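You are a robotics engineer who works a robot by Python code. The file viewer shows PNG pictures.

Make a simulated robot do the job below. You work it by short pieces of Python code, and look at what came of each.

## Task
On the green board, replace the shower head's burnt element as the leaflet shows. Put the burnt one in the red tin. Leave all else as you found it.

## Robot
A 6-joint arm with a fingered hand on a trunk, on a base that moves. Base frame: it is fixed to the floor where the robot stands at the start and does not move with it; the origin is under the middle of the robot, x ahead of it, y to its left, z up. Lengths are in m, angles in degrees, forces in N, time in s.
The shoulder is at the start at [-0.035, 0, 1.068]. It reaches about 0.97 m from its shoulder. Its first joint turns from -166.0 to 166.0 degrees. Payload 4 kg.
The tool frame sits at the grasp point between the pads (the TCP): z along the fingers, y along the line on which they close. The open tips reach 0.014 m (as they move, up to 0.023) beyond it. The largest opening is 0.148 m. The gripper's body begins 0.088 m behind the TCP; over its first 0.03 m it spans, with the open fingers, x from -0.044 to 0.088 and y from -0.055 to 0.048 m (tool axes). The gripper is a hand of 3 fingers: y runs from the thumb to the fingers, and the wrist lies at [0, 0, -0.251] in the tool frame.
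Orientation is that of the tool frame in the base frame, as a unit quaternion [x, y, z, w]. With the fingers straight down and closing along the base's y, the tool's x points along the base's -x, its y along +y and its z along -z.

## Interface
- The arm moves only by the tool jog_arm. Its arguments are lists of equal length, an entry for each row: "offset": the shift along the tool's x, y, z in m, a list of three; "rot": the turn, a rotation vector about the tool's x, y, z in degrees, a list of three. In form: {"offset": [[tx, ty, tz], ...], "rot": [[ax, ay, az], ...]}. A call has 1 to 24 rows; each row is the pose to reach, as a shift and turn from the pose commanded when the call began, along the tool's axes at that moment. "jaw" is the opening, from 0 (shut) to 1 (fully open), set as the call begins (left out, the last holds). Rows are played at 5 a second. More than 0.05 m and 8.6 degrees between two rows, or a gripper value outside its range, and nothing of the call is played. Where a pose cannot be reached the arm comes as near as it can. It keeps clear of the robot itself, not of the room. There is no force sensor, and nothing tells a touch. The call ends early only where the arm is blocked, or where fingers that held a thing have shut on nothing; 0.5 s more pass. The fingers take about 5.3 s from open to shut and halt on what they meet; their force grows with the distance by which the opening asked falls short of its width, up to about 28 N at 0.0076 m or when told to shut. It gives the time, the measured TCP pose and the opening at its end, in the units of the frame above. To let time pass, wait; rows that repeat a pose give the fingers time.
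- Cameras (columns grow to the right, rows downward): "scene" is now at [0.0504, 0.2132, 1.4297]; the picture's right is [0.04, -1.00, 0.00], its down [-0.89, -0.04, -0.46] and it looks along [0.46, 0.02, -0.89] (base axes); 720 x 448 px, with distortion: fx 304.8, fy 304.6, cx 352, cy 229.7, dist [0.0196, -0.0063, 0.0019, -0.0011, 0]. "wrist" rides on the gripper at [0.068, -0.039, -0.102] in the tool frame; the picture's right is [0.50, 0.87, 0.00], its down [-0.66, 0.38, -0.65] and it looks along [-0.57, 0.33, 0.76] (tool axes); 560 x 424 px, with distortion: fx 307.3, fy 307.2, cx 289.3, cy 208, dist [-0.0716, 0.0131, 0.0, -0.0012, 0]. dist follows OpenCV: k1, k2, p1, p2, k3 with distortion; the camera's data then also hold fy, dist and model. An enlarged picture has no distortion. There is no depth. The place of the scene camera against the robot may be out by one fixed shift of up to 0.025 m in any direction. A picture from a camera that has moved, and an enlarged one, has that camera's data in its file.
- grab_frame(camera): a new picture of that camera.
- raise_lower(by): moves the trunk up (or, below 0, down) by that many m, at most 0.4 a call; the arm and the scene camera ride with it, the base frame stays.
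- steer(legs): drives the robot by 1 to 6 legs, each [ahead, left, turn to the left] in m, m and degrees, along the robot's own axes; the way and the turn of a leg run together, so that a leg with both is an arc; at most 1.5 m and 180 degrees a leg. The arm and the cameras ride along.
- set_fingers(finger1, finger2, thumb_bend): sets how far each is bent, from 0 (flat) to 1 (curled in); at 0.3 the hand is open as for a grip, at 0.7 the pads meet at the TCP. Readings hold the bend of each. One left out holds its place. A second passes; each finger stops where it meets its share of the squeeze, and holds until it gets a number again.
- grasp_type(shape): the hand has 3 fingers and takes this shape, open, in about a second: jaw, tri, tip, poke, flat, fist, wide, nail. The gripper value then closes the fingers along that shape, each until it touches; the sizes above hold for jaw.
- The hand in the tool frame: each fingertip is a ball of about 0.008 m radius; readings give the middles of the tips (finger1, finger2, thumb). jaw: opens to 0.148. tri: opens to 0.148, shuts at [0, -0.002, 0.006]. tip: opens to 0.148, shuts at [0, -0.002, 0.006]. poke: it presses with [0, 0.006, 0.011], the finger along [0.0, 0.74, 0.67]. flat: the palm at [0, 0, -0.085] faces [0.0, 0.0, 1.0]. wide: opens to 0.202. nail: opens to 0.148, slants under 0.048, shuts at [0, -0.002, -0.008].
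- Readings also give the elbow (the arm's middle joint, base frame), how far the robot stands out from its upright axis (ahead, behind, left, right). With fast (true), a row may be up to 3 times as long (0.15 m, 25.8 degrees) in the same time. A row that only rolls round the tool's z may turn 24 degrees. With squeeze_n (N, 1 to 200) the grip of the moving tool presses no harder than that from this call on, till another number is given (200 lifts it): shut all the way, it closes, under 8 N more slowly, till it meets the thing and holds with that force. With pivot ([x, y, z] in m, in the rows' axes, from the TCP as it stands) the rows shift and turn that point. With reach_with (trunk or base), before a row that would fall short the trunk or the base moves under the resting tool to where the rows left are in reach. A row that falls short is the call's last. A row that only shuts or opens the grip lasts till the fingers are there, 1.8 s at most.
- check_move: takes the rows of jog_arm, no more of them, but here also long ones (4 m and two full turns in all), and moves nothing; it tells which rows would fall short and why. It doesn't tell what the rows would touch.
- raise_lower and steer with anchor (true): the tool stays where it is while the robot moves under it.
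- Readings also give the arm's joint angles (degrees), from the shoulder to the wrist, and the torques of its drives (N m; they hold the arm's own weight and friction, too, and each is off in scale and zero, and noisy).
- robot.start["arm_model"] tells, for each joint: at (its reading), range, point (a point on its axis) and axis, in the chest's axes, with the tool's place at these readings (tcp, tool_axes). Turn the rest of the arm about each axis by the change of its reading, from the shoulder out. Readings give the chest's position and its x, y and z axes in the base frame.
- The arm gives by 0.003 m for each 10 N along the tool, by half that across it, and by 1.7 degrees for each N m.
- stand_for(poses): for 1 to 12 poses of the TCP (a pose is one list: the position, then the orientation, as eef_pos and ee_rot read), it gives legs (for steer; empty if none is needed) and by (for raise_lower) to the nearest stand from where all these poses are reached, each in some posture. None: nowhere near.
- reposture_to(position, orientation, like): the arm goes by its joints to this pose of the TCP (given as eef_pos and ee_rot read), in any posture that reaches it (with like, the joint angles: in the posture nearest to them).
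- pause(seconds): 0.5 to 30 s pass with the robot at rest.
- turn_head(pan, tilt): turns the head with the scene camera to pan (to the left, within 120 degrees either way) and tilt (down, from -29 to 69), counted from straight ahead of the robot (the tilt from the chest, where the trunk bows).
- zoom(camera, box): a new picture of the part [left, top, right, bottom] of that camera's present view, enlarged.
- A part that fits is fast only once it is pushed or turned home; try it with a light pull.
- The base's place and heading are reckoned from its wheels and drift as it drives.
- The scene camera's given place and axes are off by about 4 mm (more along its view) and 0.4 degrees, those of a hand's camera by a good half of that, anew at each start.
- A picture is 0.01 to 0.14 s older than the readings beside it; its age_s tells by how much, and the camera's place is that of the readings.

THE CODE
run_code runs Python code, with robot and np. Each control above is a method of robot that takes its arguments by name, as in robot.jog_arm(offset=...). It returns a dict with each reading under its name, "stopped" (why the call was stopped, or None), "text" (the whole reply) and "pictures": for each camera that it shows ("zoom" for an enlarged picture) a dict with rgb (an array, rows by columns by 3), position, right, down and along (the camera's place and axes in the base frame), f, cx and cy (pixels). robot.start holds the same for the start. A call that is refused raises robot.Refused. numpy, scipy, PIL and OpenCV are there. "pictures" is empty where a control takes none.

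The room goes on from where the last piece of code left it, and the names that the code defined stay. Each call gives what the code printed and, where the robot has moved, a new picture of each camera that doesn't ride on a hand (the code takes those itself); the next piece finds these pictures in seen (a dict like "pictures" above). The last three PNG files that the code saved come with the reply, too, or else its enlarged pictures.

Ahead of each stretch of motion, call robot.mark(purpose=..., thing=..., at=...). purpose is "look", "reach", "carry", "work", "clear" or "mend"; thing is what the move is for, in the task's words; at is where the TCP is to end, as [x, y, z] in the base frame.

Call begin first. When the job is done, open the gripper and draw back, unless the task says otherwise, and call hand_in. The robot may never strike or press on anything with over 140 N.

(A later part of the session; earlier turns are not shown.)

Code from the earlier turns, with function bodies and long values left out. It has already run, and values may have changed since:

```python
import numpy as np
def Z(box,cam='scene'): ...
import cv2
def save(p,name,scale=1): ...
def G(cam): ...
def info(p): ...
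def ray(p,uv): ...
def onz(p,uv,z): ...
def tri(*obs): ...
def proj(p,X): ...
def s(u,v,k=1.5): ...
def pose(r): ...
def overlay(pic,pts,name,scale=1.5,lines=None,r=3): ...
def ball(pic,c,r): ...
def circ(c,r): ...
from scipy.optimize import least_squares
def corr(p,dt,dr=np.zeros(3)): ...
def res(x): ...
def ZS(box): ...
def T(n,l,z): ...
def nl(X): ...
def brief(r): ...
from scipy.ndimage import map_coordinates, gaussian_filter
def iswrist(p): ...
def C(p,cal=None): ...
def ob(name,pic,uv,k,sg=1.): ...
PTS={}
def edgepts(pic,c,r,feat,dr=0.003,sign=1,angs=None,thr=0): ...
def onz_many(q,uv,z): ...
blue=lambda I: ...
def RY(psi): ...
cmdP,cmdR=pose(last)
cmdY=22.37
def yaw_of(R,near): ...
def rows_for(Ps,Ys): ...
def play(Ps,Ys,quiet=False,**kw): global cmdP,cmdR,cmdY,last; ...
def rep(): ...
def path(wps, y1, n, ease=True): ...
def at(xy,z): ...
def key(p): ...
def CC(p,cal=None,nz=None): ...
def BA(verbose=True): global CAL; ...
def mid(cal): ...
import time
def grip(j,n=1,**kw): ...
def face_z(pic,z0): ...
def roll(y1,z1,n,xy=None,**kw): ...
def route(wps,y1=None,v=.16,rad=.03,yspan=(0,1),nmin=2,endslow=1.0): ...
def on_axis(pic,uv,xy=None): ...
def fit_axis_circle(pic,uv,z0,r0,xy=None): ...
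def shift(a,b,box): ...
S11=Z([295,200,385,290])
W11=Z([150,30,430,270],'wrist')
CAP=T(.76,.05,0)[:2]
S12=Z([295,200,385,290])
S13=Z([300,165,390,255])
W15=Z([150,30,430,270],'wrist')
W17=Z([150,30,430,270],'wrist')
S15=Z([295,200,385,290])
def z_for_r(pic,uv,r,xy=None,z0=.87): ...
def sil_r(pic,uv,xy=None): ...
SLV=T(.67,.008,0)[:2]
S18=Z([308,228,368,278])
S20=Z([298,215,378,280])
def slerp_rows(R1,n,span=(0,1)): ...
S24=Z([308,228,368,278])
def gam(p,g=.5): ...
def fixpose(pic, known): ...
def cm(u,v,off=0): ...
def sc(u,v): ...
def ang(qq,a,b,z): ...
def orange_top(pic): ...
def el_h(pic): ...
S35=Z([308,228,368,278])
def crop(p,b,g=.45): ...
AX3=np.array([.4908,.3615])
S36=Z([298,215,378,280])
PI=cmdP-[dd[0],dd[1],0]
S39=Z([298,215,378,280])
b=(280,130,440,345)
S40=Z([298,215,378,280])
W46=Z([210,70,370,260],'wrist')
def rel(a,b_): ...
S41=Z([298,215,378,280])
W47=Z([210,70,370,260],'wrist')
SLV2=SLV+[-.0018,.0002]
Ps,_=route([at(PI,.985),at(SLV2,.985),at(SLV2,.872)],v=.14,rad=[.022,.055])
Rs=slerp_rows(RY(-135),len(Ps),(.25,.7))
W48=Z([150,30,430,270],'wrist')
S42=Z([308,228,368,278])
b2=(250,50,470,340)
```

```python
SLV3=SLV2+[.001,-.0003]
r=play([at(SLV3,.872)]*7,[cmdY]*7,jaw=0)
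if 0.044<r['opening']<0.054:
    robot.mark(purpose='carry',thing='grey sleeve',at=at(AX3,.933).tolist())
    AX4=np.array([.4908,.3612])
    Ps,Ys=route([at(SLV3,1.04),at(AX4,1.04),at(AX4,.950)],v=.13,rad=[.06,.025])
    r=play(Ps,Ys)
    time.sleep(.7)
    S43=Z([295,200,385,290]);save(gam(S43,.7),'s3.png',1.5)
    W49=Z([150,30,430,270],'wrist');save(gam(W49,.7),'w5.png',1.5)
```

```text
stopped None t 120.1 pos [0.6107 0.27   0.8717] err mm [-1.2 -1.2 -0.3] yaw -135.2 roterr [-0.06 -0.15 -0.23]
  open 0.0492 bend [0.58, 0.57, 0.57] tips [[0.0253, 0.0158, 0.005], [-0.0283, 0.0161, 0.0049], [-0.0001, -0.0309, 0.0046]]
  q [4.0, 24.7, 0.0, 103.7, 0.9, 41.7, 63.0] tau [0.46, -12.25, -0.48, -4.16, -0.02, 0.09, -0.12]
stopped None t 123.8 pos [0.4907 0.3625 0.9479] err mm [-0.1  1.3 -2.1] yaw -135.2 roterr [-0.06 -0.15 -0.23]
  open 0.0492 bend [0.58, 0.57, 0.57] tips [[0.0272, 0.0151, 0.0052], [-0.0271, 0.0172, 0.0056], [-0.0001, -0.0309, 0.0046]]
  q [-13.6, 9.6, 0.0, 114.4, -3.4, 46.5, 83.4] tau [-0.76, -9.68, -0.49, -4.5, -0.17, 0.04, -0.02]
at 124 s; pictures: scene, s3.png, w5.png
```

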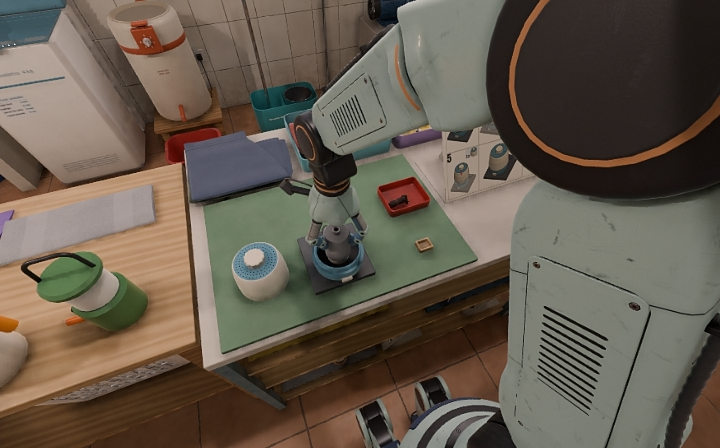

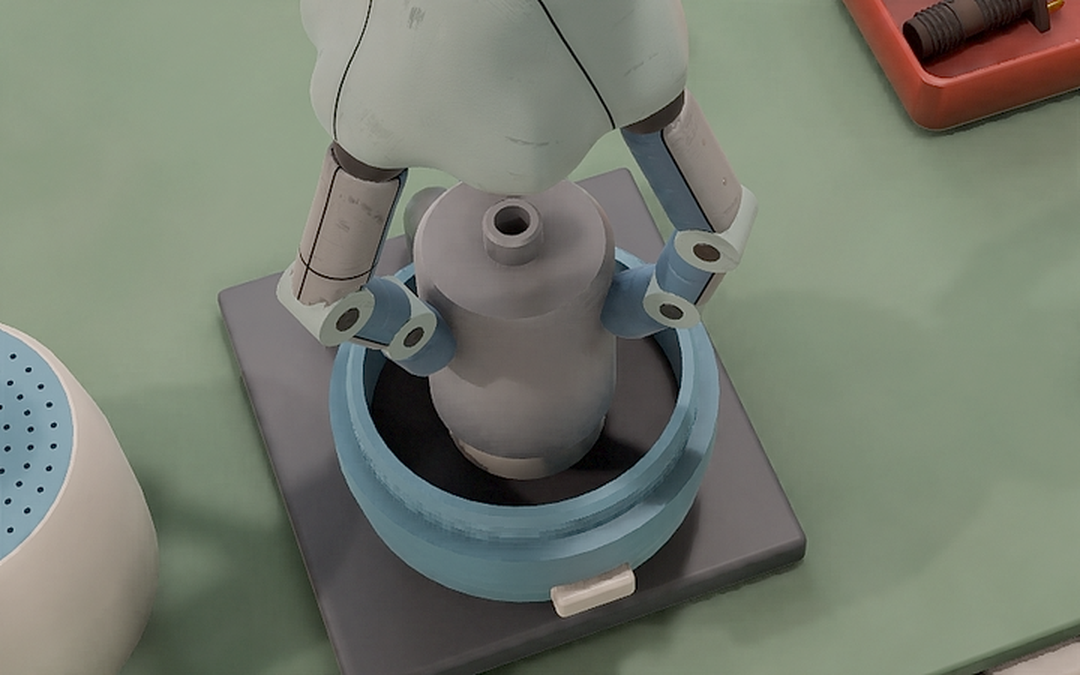

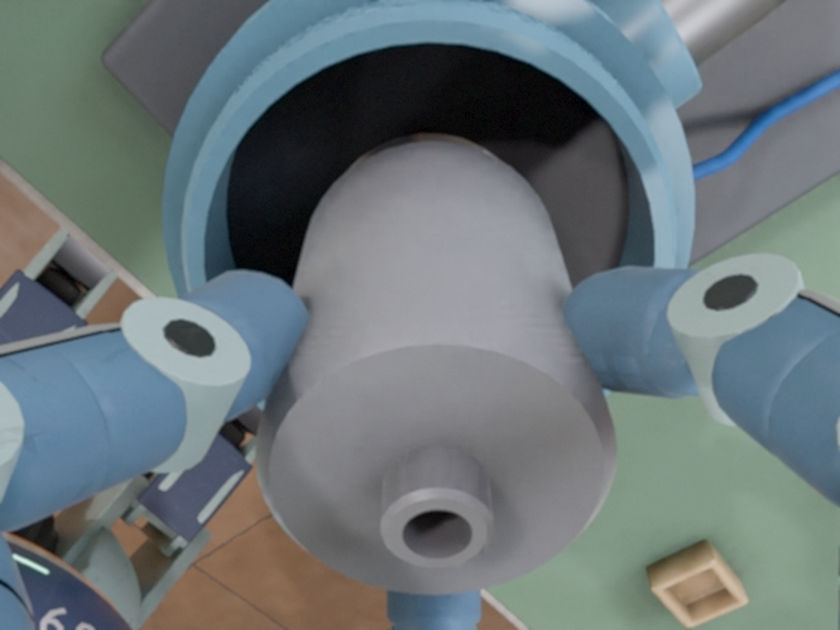

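```python
AXT=PTS['oldtop'][:2].copy()
lum=lambda I:np.sqrt(I.sum(2)+1)*10
# housing rim (inner top edge) from the scene camera
uv=edgepts(S24,at(AXT,.8975),.0467,lum,dr=.002,sign=1,thr=1)
RIM,_e=fit_axis_circle(S24,uv,.898,.0465,AXT);print('rim',RIM,np.std(_e))
def fix_rim(pic,rel_angs):
    q=C(pic);a0=np.degrees(np.arctan2(*(q['position'][:2]-AXT)[::-1]));sh=np.zeros(3)
    for dr in (.0025,.001):
        pp=dict(pic);pp['position']=pic['position']+sh
        uv=edgepts(pp,at(AXT,RIM[0]),RIM[1],lum,dr=dr,sign=1,thr=1,angs=a0+np.array(rel_angs))
        f=lambda x:np.r_[(np.linalg.norm(onz_many(corr(q,x),uv,RIM[0])[:,:2]-AXT,axis=1)-RIM[1])/.0002,x/.001]
        o=least_squares(f,sh,x_scale=.001,loss='soft_l1');sh=o.x
    return corr(q,sh)
def sil_off(q,z,r,dr=.003,feat=lum):
    # lateral offset of a vertical cylinder at height z seen from q
    d=AXT-q['position'][:2];D=np.linalg.norm(d);d/=D;nrm=np.array([-d[1],d[0]]);F=gaussian_filter(feat(q['rgb'].astype(float)),.8);out=[]
    for sg in(1,-1):
        rr=np.linspace(r-dr,r+dr,61);acc=0
        for dz in np.linspace(-.002,.002,9):
            ca=rr/D;X=AXT+ (sg*np.sqrt(1-ca**2)*rr)[:,None]*nrm-(ca*rr)[:,None]*d
            uv=proj(q,np.c_[X,np.full(61,z+dz)]);acc=acc+np.gradient(map_coordinates(F,[uv[:,1],uv[:,0]],order=1))
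        out.append(rr[np.argmax(np.abs(acc))])
    return nrm,(out[0]-out[1])/2,(out[0]+out[1])/2
def axis_off(qs,qw,z,r,**k):
    a,b_=sil_off(qs,z,r,**k),sil_off(qw,z,r,**k);return np.linalg.solve(np.array([a[0],b_[0]]),[a[1],b_[1]])*1000,round(a[2]*1000,1),round(b_[2]*1000,1)
RA=np.r_[-85:86:3]
qs0,qw0=fix_rim(S15,RA),fix_rim(W17,RA);qs,qw=fix_rim(S43,RA),fix_rim(W49,RA)
qs12=fix_rim(S12,RA)
NIP=tri((qs12,s(514.5,260)),(qw0,s(445.5,523.5)));print('seated nipple',NIP,(NIP[0][:2]-AXT)*1000)
nn=tri((qs,s(512,219)),(qw,s(437.5,534.5)));print('now',(nn[0]-NIP[0])*1000,nn[1])
for z in(.880,.886,.892):print('seated',z,axis_off(qs0,qw0,z,.0274))
for z in(.896,.899,.903):print('now',z,axis_off(qs,qw,z,.0274))
overlay(gam(qw,.6),[nn[0]],'a.png',2,lines=[circ(at(AXT,RIM[0]),RIM[1]),circ(at(AXT,.8735+nn[0][2]-NIP[0][2]),.0274)])
overlay(gam(qs,.6),[nn[0]],'b.png',2,lines=[circ(at(AXT,RIM[0]),RIM[1]),circ(at(AXT,.8735+nn[0][2]-NIP[0][2]),.0274)])
```

```text
rim [0.8977 0.0469] 0.0793025150224688
seated nipple (array([0.4905, 0.3604, 0.9521]), [0.00018703427048824756, 0.00018703427048831072]) [-0.1973 -0.0247]
now [ 0.4509  0.0186 18.1224] [7.511639926229399e-05, 7.511639926228367e-05]
seated 0.88 (array([0.368 , 2.3182]), np.float64(28.0), np.float64(27.7))
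seated 0.886 (array([0.1053, 1.0226]), np.float64(28.6), np.float64(27.8))
seated 0.892 (array([0.1683, 1.3335]), np.float64(29.1), np.float64(27.8))
now 0.896 (array([0.2883, 0.1392]), np.float64(27.7), np.float64(28.0))
now 0.899 (array([0.2354, 0.1322]), np.float64(27.6), np.float64(27.9))
now 0.903 (array([-0.1098, -1.3765]), np.float64(26.3), np.float64(28.0))
at 124 s; pictures: a.png, b.png
```

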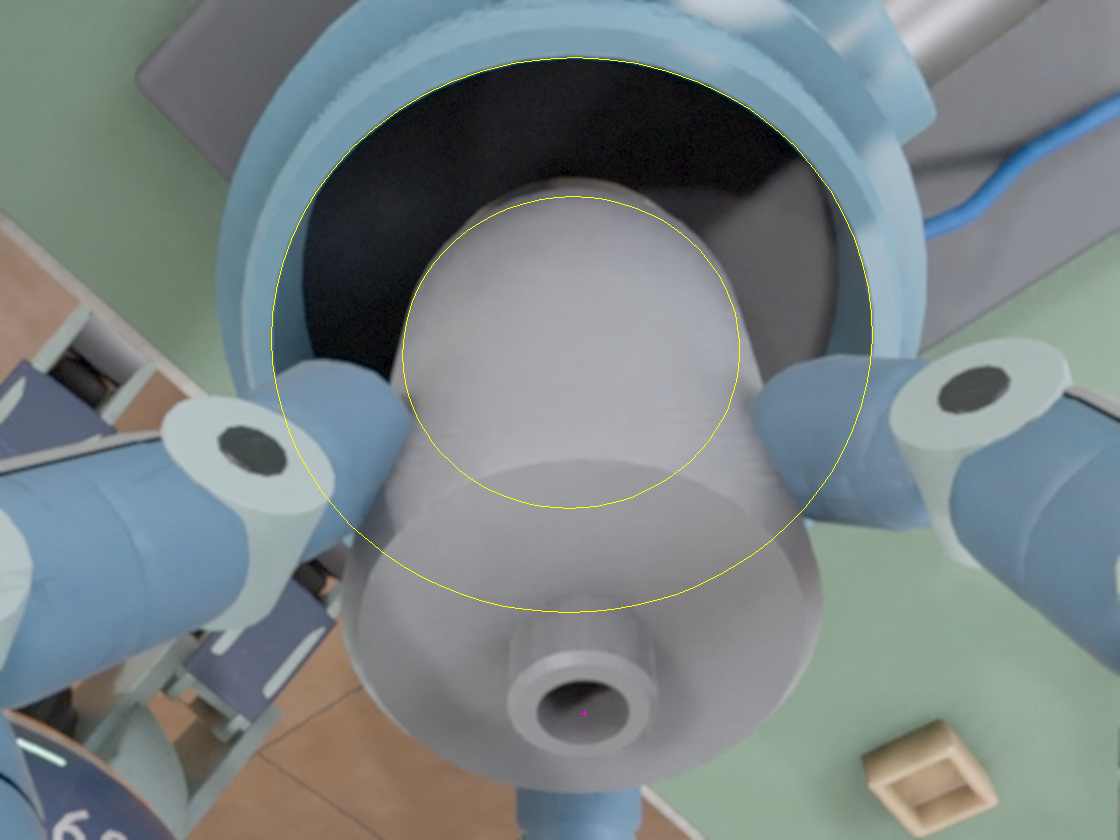

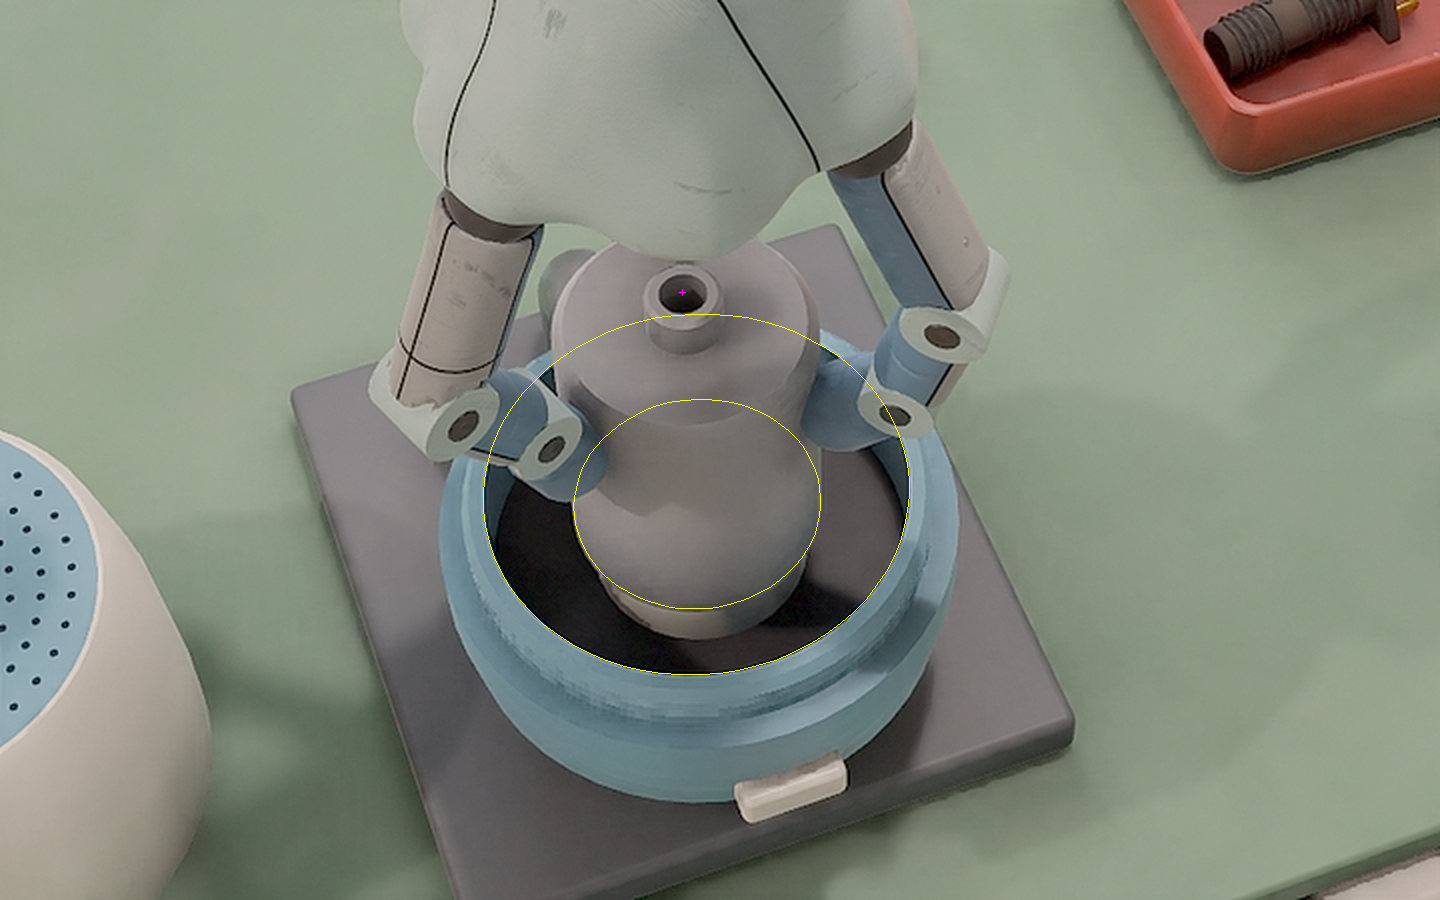

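```python
PS=cmdP+[-.0004,0,0];zs=.932
robot.mark(purpose='work',thing='grey sleeve',at=at(PS,zs).tolist())
r=play([at(PS,zs+d) for d in (.016,.013,.010,.007,.005,.0035)],[cmdY]*6)
def sleeve_rel(pic):
    h=np.array(shift(S15,pic,(220,320,480,420))[0]);return 'housing',h,'nipple rel px',np.array(shift(S15,pic,(312,145,376,209))[0])-h
if r['joint torques'][1]<-8.5:
    r=play([at(PS,zs+d) for d in (.001,-.001,-.003,-.005,-.007,-.0085)],[cmdY]*6)
time.sleep(.4)
S44=Z([295,200,385,290]);W50=Z([150,30,430,270],'wrist');print(sleeve_rel(S44))
b3=(220,100,480,400);save(np.hstack([crop(S15,b3),crop(S44,b3)]),'cmp.png',2.8);save(gam(W50,.7),'w5.png',1.5)
```

```text
stopped None t 125.1 pos [0.4913 0.3611 0.9351] err mm [ 0.9 -0.1 -0.4] yaw -135.2 roterr [-0.11 -0.04 -0.23]
  open 0.0492 bend [0.58, 0.57, 0.57] tips [[0.0272, 0.0151, 0.0052], [-0.0271, 0.0172, 0.0056], [-0.0001, -0.0309, 0.0046]]
  q [-13.4, 10.8, 0.0, 115.3, -3.4, 44.3, 83.3] tau [0.08, -9.69, -0.72, -4.16, -0.04, 0.07, -0.12]
stopped None t 126.7 pos [0.4916 0.3609 0.9301] err mm [ 1.2 -0.3  6.6] yaw -135.2 roterr [ 0.28 -0.38 -0.23]
  open 0.0498 bend [0.58, 0.58, 0.56] tips [[0.0272, 0.0151, 0.0052], [-0.0275, 0.0159, 0.005], [-0.0001, -0.0309, 0.0046]]
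  q [-13.3, 11.3, 0.0, 115.6, -3.2, 43.2, 83.0] tau [1.43, -3.91, -0.49, 0.58, -0.85, 0.41, -0.19]
('housing', array([-0.737 , -1.0114]), 'nipple rel px', array([0.399 , 0.2204]))
at 127 s; pictures: scene, cmp.png, w5.png
```

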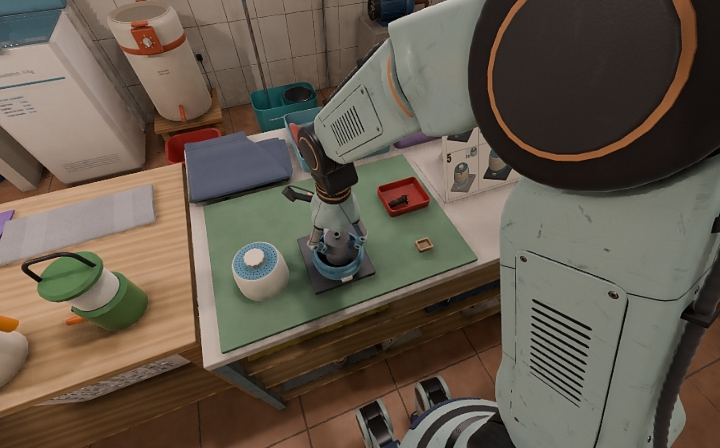

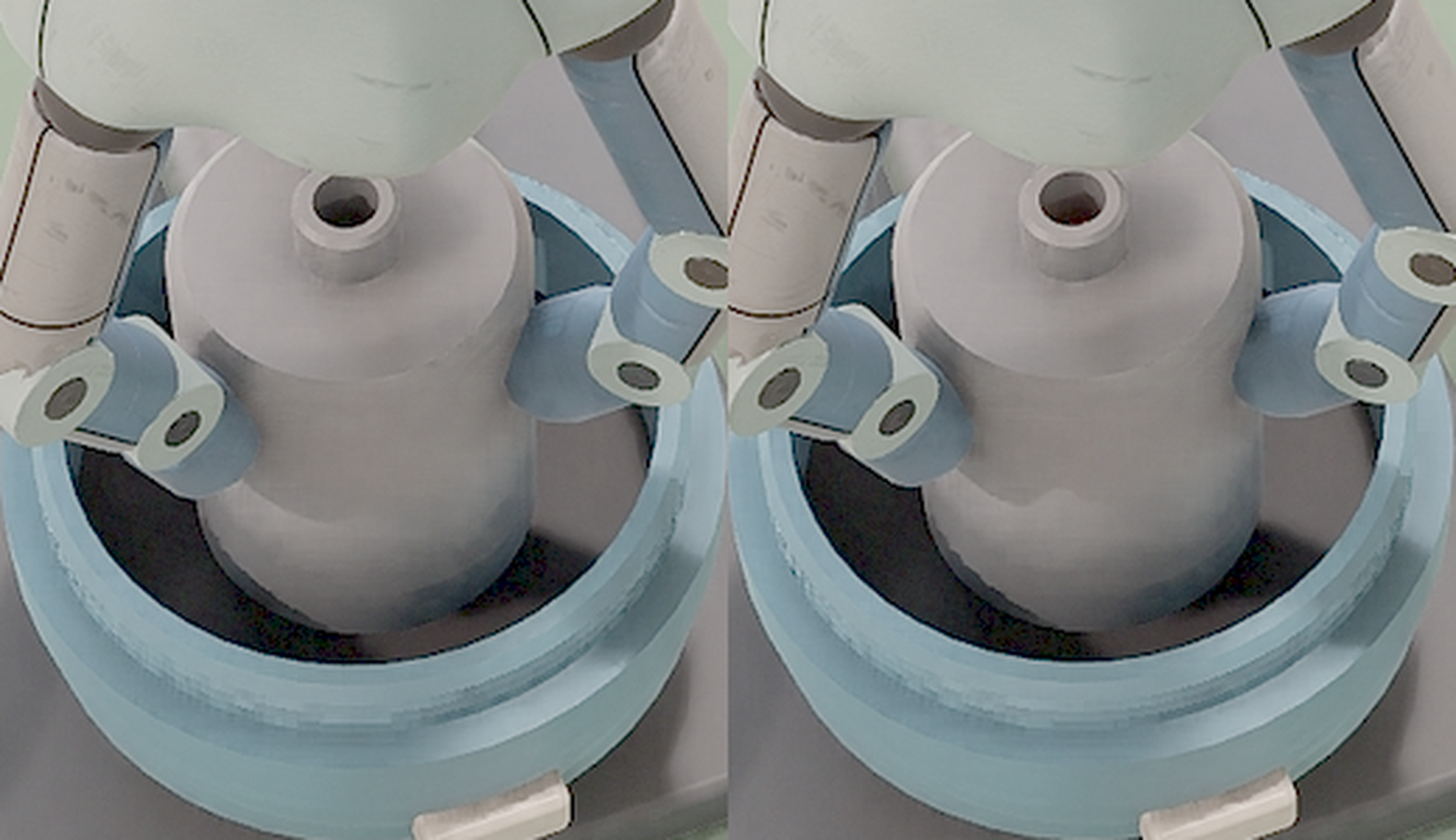

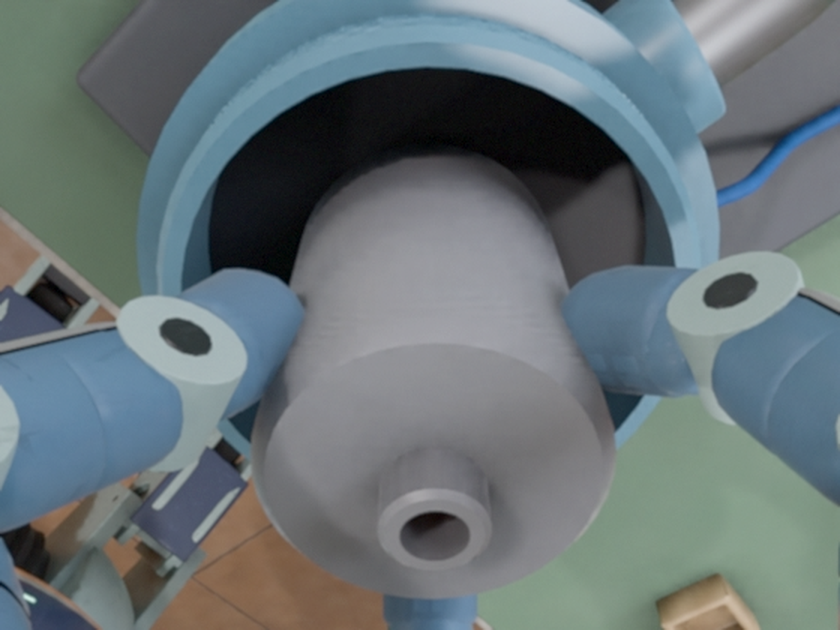

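```python
r=play([at(PS,z) for z in (.927,.930,.9325,.9335)],[cmdY]*4)
time.sleep(1.0)
S45=Z([295,200,385,290]);W51=Z([150,30,430,270],'wrist');print(sleeve_rel(S45))
save(np.hstack([crop(S15,b3),crop(S45,b3)]),'cmp.png',2.8);save(gam(W51,.7),'w5.png',1.5)
def taus(n=6):
    return np.mean([robot.grab_frame(camera='wrist').get('joint torques',[np.nan]*7) for _ in range(n)],0)
print(taus())
```

```text
stopped None t 127.8 pos [0.4915 0.3605 0.9311] err mm [ 1.1 -0.7 -2.4] yaw -135.2 roterr [-0.02 -0.26 -0.23]
  open 0.0498 bend [0.58, 0.58, 0.56] tips [[0.0272, 0.0151, 0.0052], [-0.0275, 0.0159, 0.005], [-0.0001, -0.0309, 0.0046]]
  q [-13.4, 11.2, 0.0, 115.4, -3.4, 43.8, 83.3] tau [-0.25, -10.17, -0.74, -4.77, -0.26, 0.3, -0.02]
('housing', array([0.6402, 0.0354]), 'nipple rel px', array([0.0574, 0.1413]))
[nan nan nan nan nan nan nan]
at 128 s; pictures: scene, cmp.png, w5.png
```

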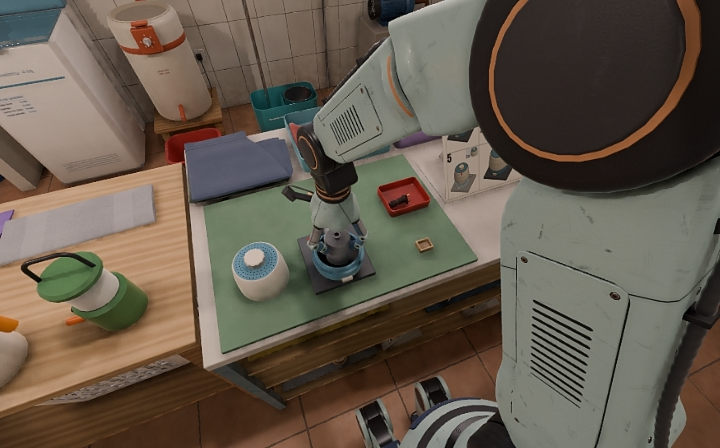

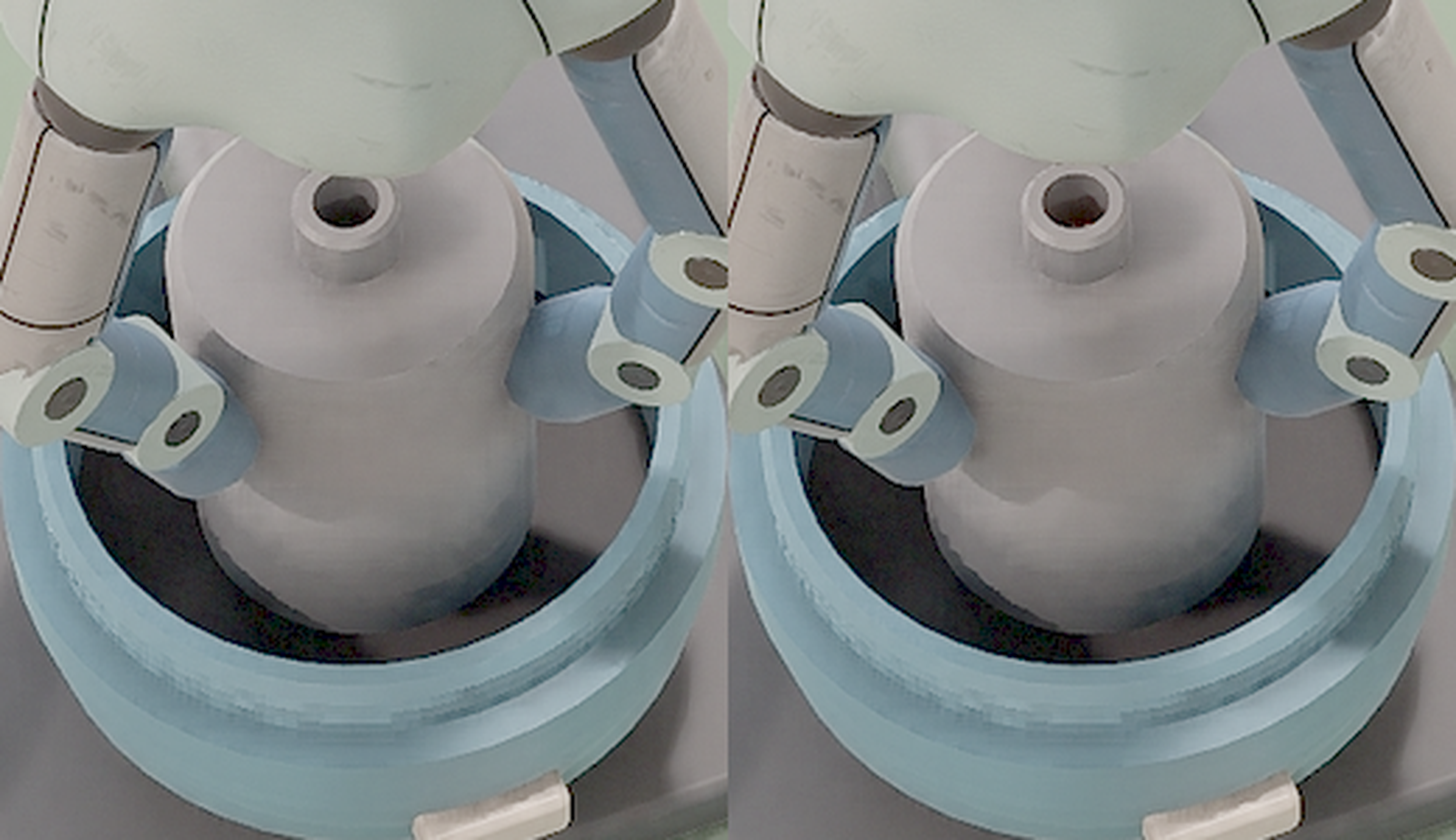

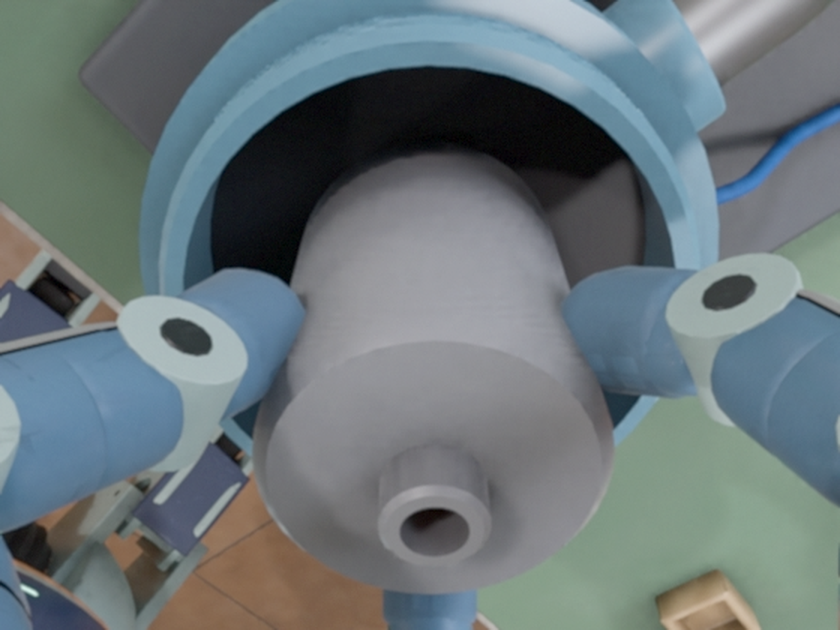

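```python
robot.mark(purpose='clear',thing='grey sleeve',at=at(PS,1.0).tolist())
r=play([at(PS,.9305)],[cmdY],quiet=True)
r=play([cmdP],[cmdY],jaw=.072/.148,quiet=True)
robot.mark(purpose='reach',thing='blue cap',at=at(CAP,.830).tolist())
Ps,Ys=route([at(PS,.995),at(CAP,.995),at(CAP,.90)],v=.17,rad=[.025,.08])
r=play(Ps,Ys,quiet=True)
Ps,Ys=route([at(CAP,.833)],nmin=6)
r=play(Ps,Ys,jaw=.046/.148)
time.sleep(.5)
S46=Z([300,165,390,255]);save(S46,'s3.png',1.5)
print('sleeve vs before',shift(S13,S46,(260,310,380,410)),'plate',shift(S13,S46,(110,340,210,440)))
W52=Z([150,30,430,270],'wrist');save(W52,'w5.png',1.5)
print('cap in hand vs set-down',shift(W15,W52,(225,195,365,345)))
```

```text
stopped None t 133.7 pos [0.6789 0.3465 0.8325] err mm [ 0.1  1.1 -0.5] yaw -135.2 roterr [-0.17 -0.19 -0.23]
  open 0.0462 bend [0.58, 0.58, 0.57] tips [[0.0258, 0.0146, 0.006], [-0.0274, 0.0149, 0.0059], [-0.0002, -0.0308, 0.0053]]
  q [-1.0, 39.3, 0.0, 82.5, -0.4, 48.2, 68.9] tau [0.57, -14.93, -0.55, -4.73, -0.03, 0.05, -0.13]
sleeve vs before ((0.11142166983864144, -0.13373378508921263), 0.9791373717387517) plate ((0.08231791262763011, -0.06639033916906101), 0.9415646598815918)
cap in hand vs set-down ((4.946279639320991, -8.499987927039768), 0.8684576255303842)
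at 134 s; pictures: scene, s3.png, w5.png
```

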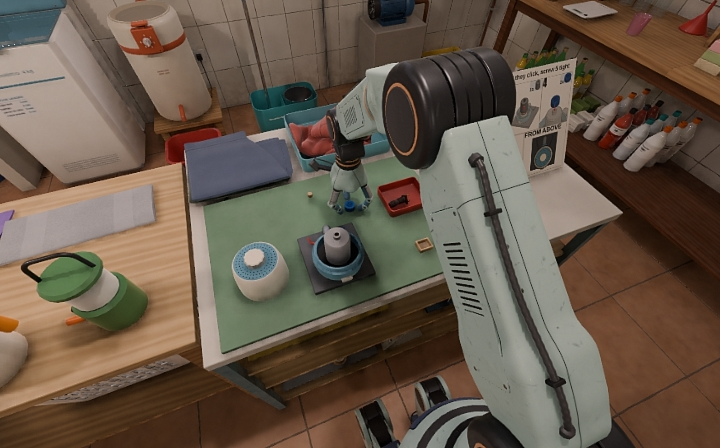

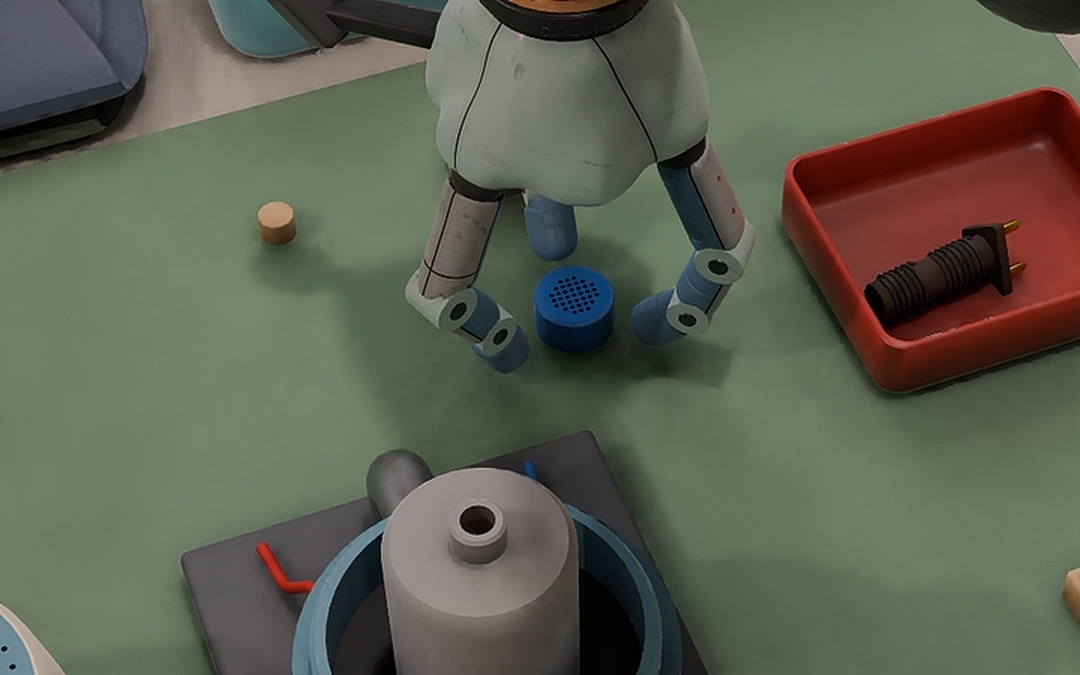

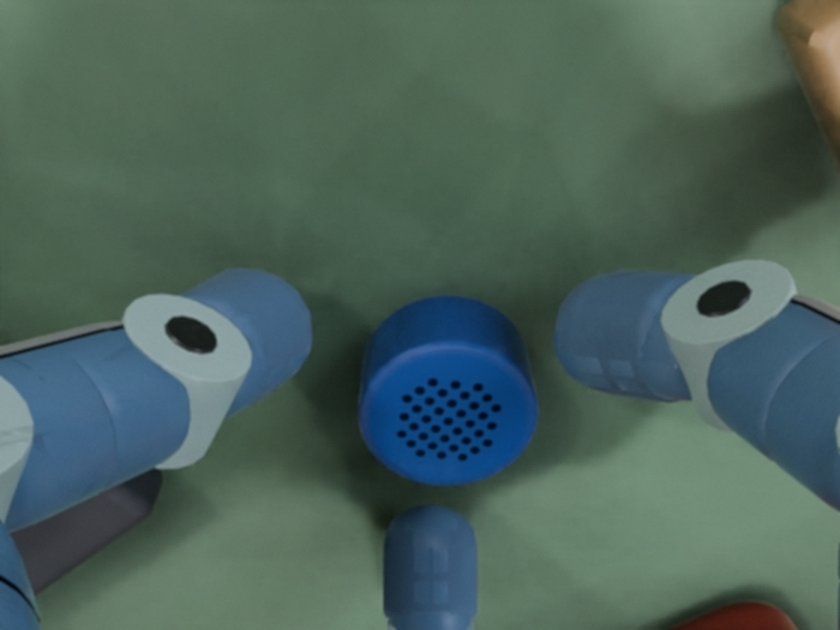

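```python
CAP2=CAP+[.0013,-.0006]
r=play([at(CAP2,.831)]+[at(CAP2,.830)]*5,[cmdY]*6,jaw=0,squeeze_n=14)
if 0.022<r['opening']<0.030:
    AX5=np.array([.4905,.3607])
    robot.mark(purpose='carry',thing='blue cap',at=at(AX5,.9605).tolist())
    Ps,Ys=route([at(CAP2,1.005),at(AX5,1.005),at(AX5,.976)],v=.14,rad=[.08,.024])
    r=play(Ps,Ys)
    time.sleep(.8)
    S47=Z([295,200,385,290]);save(gam(S47,.7),'s3.png',1.5)
    W53=Z([150,30,430,270],'wrist');save(gam(W53,.7),'w5.png',1.5)
```

```text
stopped None t 135.3 pos [0.6795 0.3452 0.8285] err mm [-0.6  0.4 -1.5] yaw -135.2 roterr [-0.12 -0.3  -0.23]
  open 0.0262 bend [0.64, 0.64, 0.64] tips [[0.0168, 0.0099, 0.005], [-0.0168, 0.0104, 0.005], [-0.0004, -0.0179, 0.0051]]
  q [-0.9, 39.8, 0.0, 82.3, -0.4, 48.0, 68.7] tau [0.1, -15.13, -0.49, -4.35, -0.06, 0.1, -0.11]
stopped None t 138.4 pos [0.4902 0.3608 0.9744] err mm [-0.3  0.1 -1.6] yaw -135.2 roterr [-0.17 -0.19 -0.23]
  open 0.0258 bend [0.64, 0.64, 0.64] tips [[0.0168, 0.0099, 0.005], [-0.018, 0.0101, 0.0048], [-0.0004, -0.0179, 0.0051]]
  q [-13.8, 7.2, 0.0, 113.0, -3.3, 50.3, 83.3] tau [0.13, -9.72, -0.41, -4.35, 0.01, 0.09, -0.11]
at 138 s; pictures: scene, s3.png, w5.png
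```

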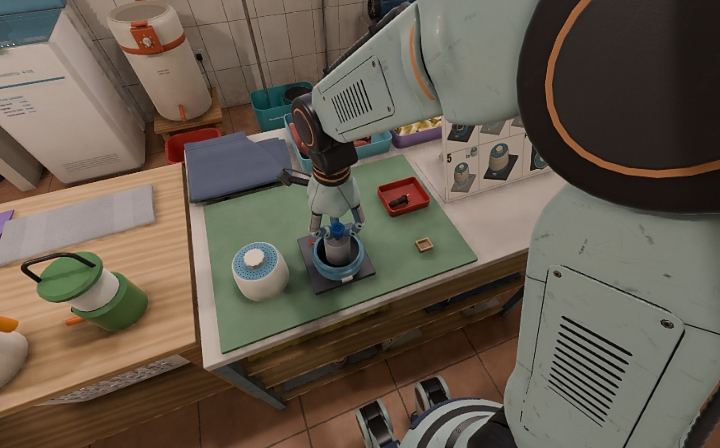

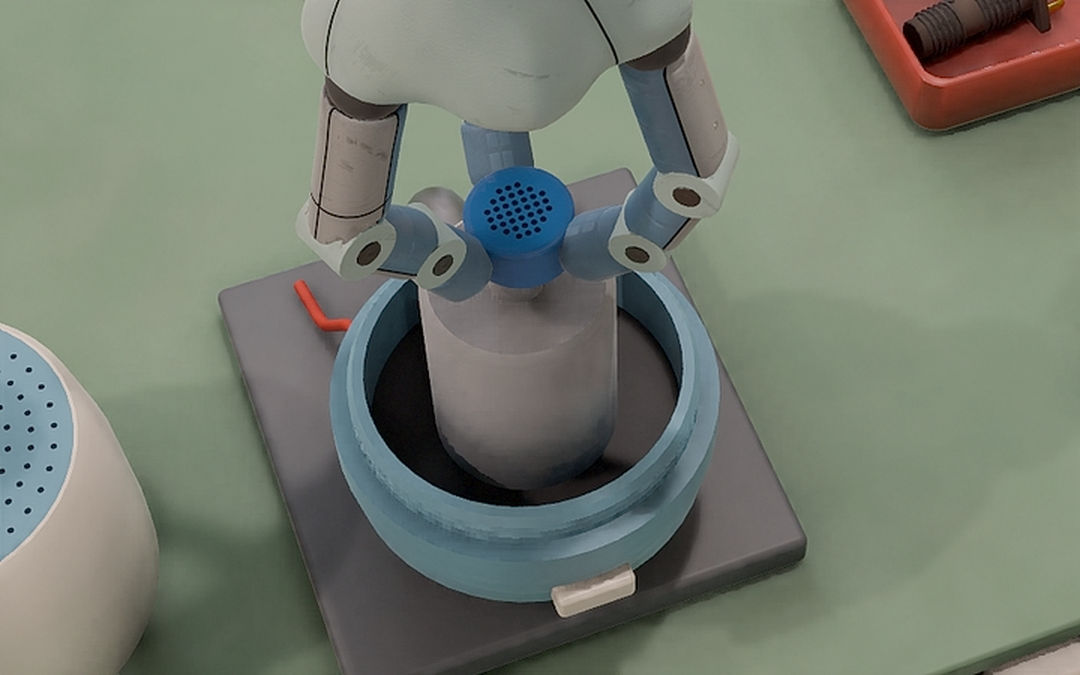

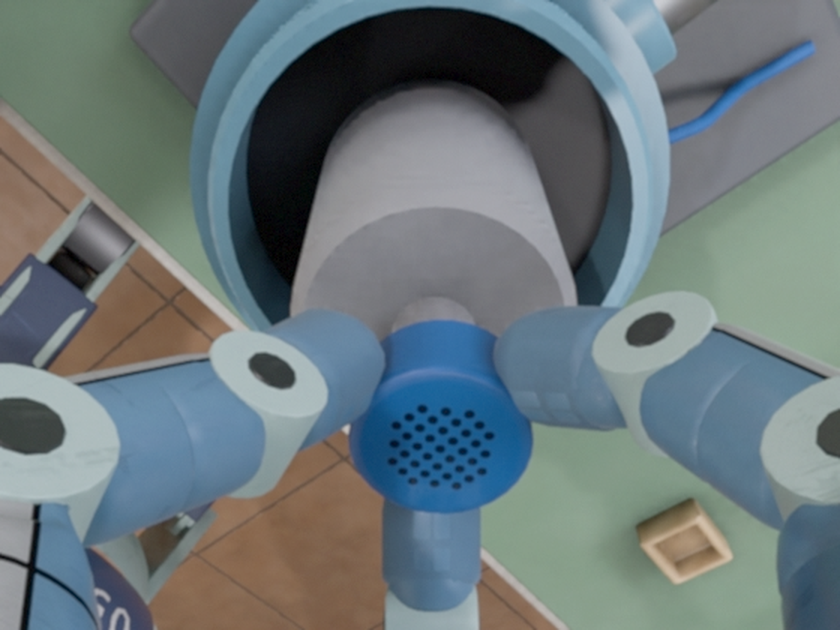

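```python
def dots(pic,c,rad):
    I=pic['rgb'].astype(float)[...,2];c=np.array(c,float)
    yy,xx=np.mgrid[:I.shape[0],:I.shape[1]];m=(xx-c[0])**2+(yy-c[1])**2<rad**2
    bg=cv2.morphologyEx(I.astype(np.float32),cv2.MORPH_CLOSE,np.ones((11,11),np.uint8))
    k=((I<.6*bg)&m).astype(np.uint8);n,lab,st_,cen=cv2.connectedComponentsWithStats(k,connectivity=4)
    cs=np.array([cen[i] for i in range(1,n) if st_[i,4]>=4]);mu=cs.mean(0);return cs[np.argmin(np.linalg.norm(cs-mu,axis=1))],len(cs),cs
def cap_pos(Sp,cs,Wp,cw):
    a,na,A=dots(Sp,s(*cs),27);b_,nb,B=dots(Wp,s(*cw),40)
    qs,qw=fix_rim(Sp,RA),fix_rim(Wp,RA);X,e=tri((qs,a),(qw,b_));return X,e,na,nb
C0=cap_pos(S11,(514,247),W11,(440,434));C1=cap_pos(S47,(518,210),W53,(441,447));print(C0,C1,(C1[0]-C0[0])*1000,(C0[0][:2]-AXT)*1000)
qs,qw=fix_rim(S47,RA),fix_rim(W53,RA);X=C1[0]
overlay(gam(qw,.6),[X],'a.png',2,lines=[circ(X-[0,0,.001],.0152),circ(X-[0,0,.0145],.0152)])
overlay(gam(qs,.6),[X],'b.png',2,lines=[circ(X-[0,0,.001],.0152),circ(X-[0,0,.0145],.0152)])
X=C0[0];overlay(gam(fix_rim(W11,RA),.6),[X],'c.png',2,lines=[circ(X-[0,0,.001],.0152),circ(X-[0,0,.0145],.0152)])
```

```text
(array([0.4907, 0.3605, 0.958 ]), [0.00012207770357528815, 0.0001220777035751399], 37, 37) (array([0.4906, 0.3587, 0.9751]), [6.193135591442502e-05, 6.193135591436378e-05], 37, 37) [-0.0383 -1.8142 17.1235] [-0.0329  0.125 ]
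at 138 s; pictures: a.png, b.png, c.png
```

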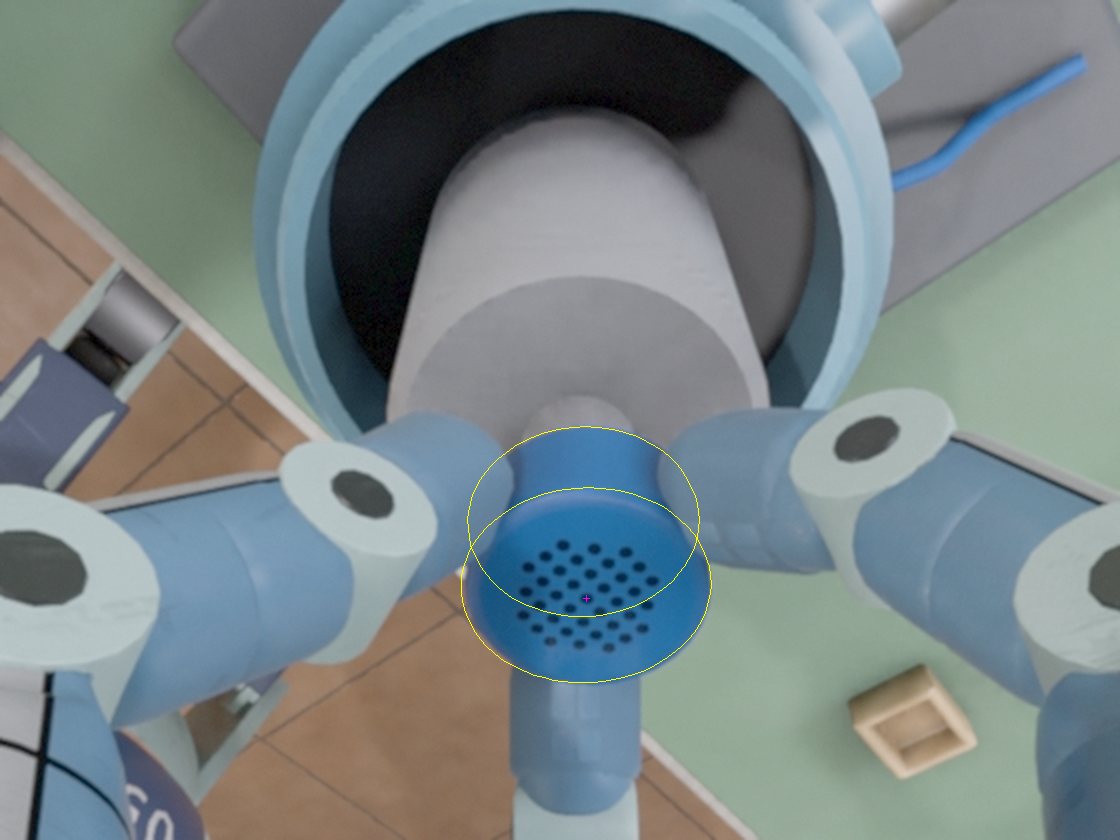

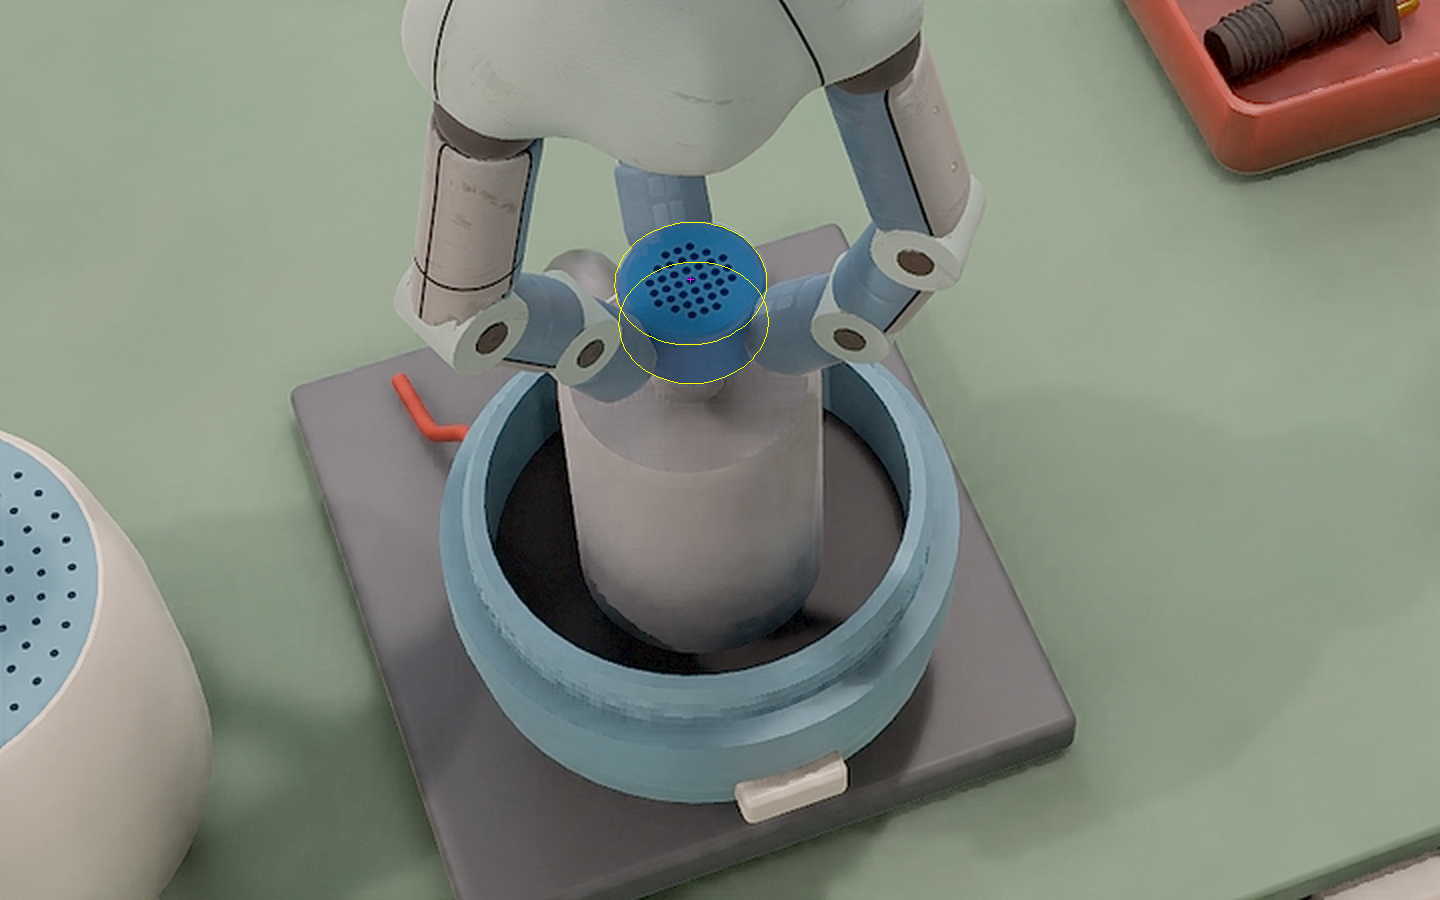

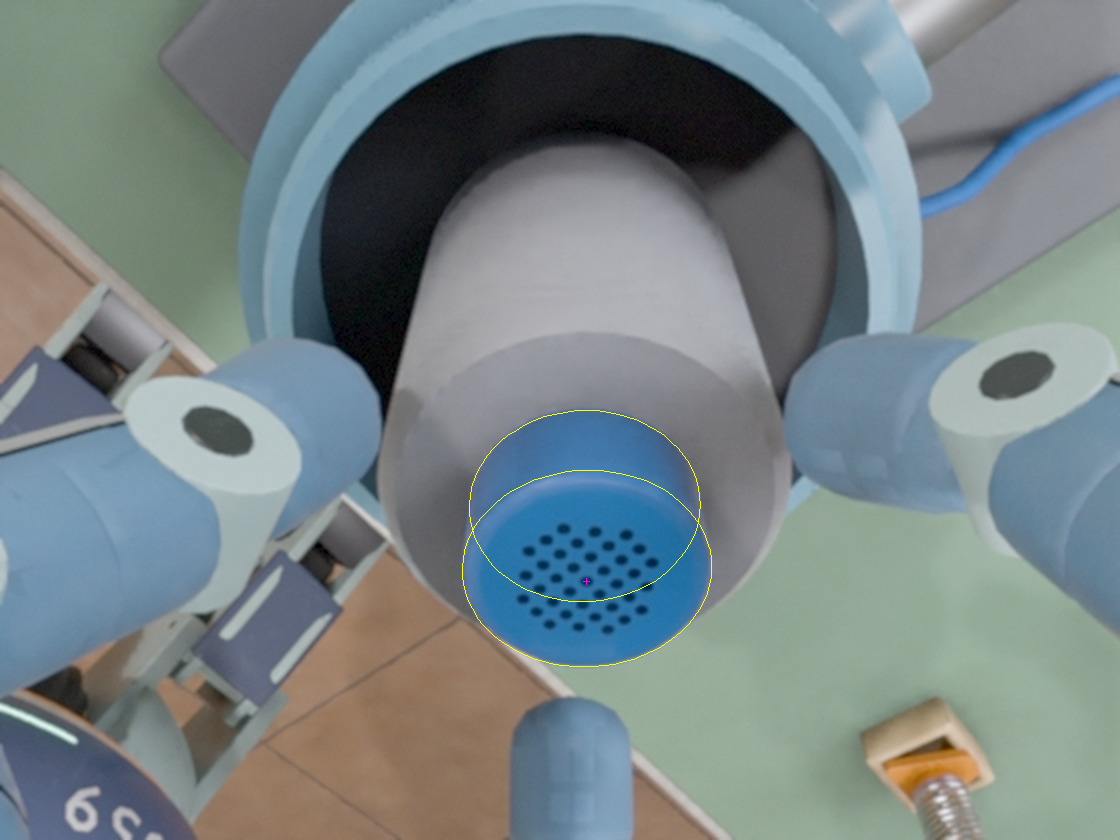

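```python
def cap_now(guess):
    Sp=Z([295,200,385,290]);Wp=Z([150,30,430,270],'wrist')
    cs=(proj(C(Sp),guess)[0]+.5)*1.5-.5
    X=cap_pos(Sp,cs,Wp,(441,447));d=X[0]-C0[0];print('cap offset mm',d*1000,X[1:]);return d,Sp,Wp
P1=cmdP+[0,.0018,-.006]
r=play([cmdP+(P1-cmdP)*.6,P1],[cmdY]*2);time.sleep(.6)
d,Sp,Wp=cap_now(C0[0]+[0,0,.011])
if np.linalg.norm(d[:2])<.0012:
    PC=cmdP-d;robot.mark(purpose='work',thing='blue cap',at=PC.tolist())
    r=play([PC+[0,0,z] for z in (.010,.008,.005,.002,0,-.0015,-.0025)],[cmdY]*7);time.sleep(.5)
    d,Sp,Wp=cap_now(C0[0])
save(gam(Sp,.7),'s3.png',1.5);save(gam(Wp,.7),'w5.png',1.5)
```

```text
stopped None t 139.1 pos [0.4902 0.3623 0.9677] err mm [-0.3 -0.2 -2.3] yaw -135.2 roterr [-0.17 -0.19 -0.23]
  open 0.0258 bend [0.64, 0.64, 0.64] tips [[0.0168, 0.0099, 0.005], [-0.018, 0.0101, 0.0048], [-0.0004, -0.0179, 0.0051]]
  q [-13.8, 7.8, 0.0, 113.1, -3.3, 49.5, 83.3] tau [-0.25, -9.65, -0.23, -4.7, -0.06, 0.04, -0.09]
cap offset mm [ 0.6651 -0.4558 11.6234] ([1.5101506123500715e-05, 1.5101506123574312e-05], 37, 37)
stopped None t 140.7 pos [0.4903 0.363  0.955 ] err mm [ 0.5  0.  -0.9] yaw -135.2 roterr [-0.02 -0.26 -0.23]
  open 0.0263 bend [0.64, 0.64, 0.64] tips [[0.0168, 0.0099, 0.005], [-0.018, 0.0101, 0.0048], [-0.0004, -0.0179, 0.0051]]
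  q [-13.9, 8.8, 0.0, 114.1, -3.3, 47.6, 83.5] tau [-0.1, -7.49, -0.19, -2.8, 0.0, 0.01, -0.13]
cap offset mm [-0.4914 -0.2903  0.3645] ([3.393281864955638e-06, 3.3932818650338575e-06], 37, 37)
at 141 s; pictures: scene, s3.png, w5.png
```

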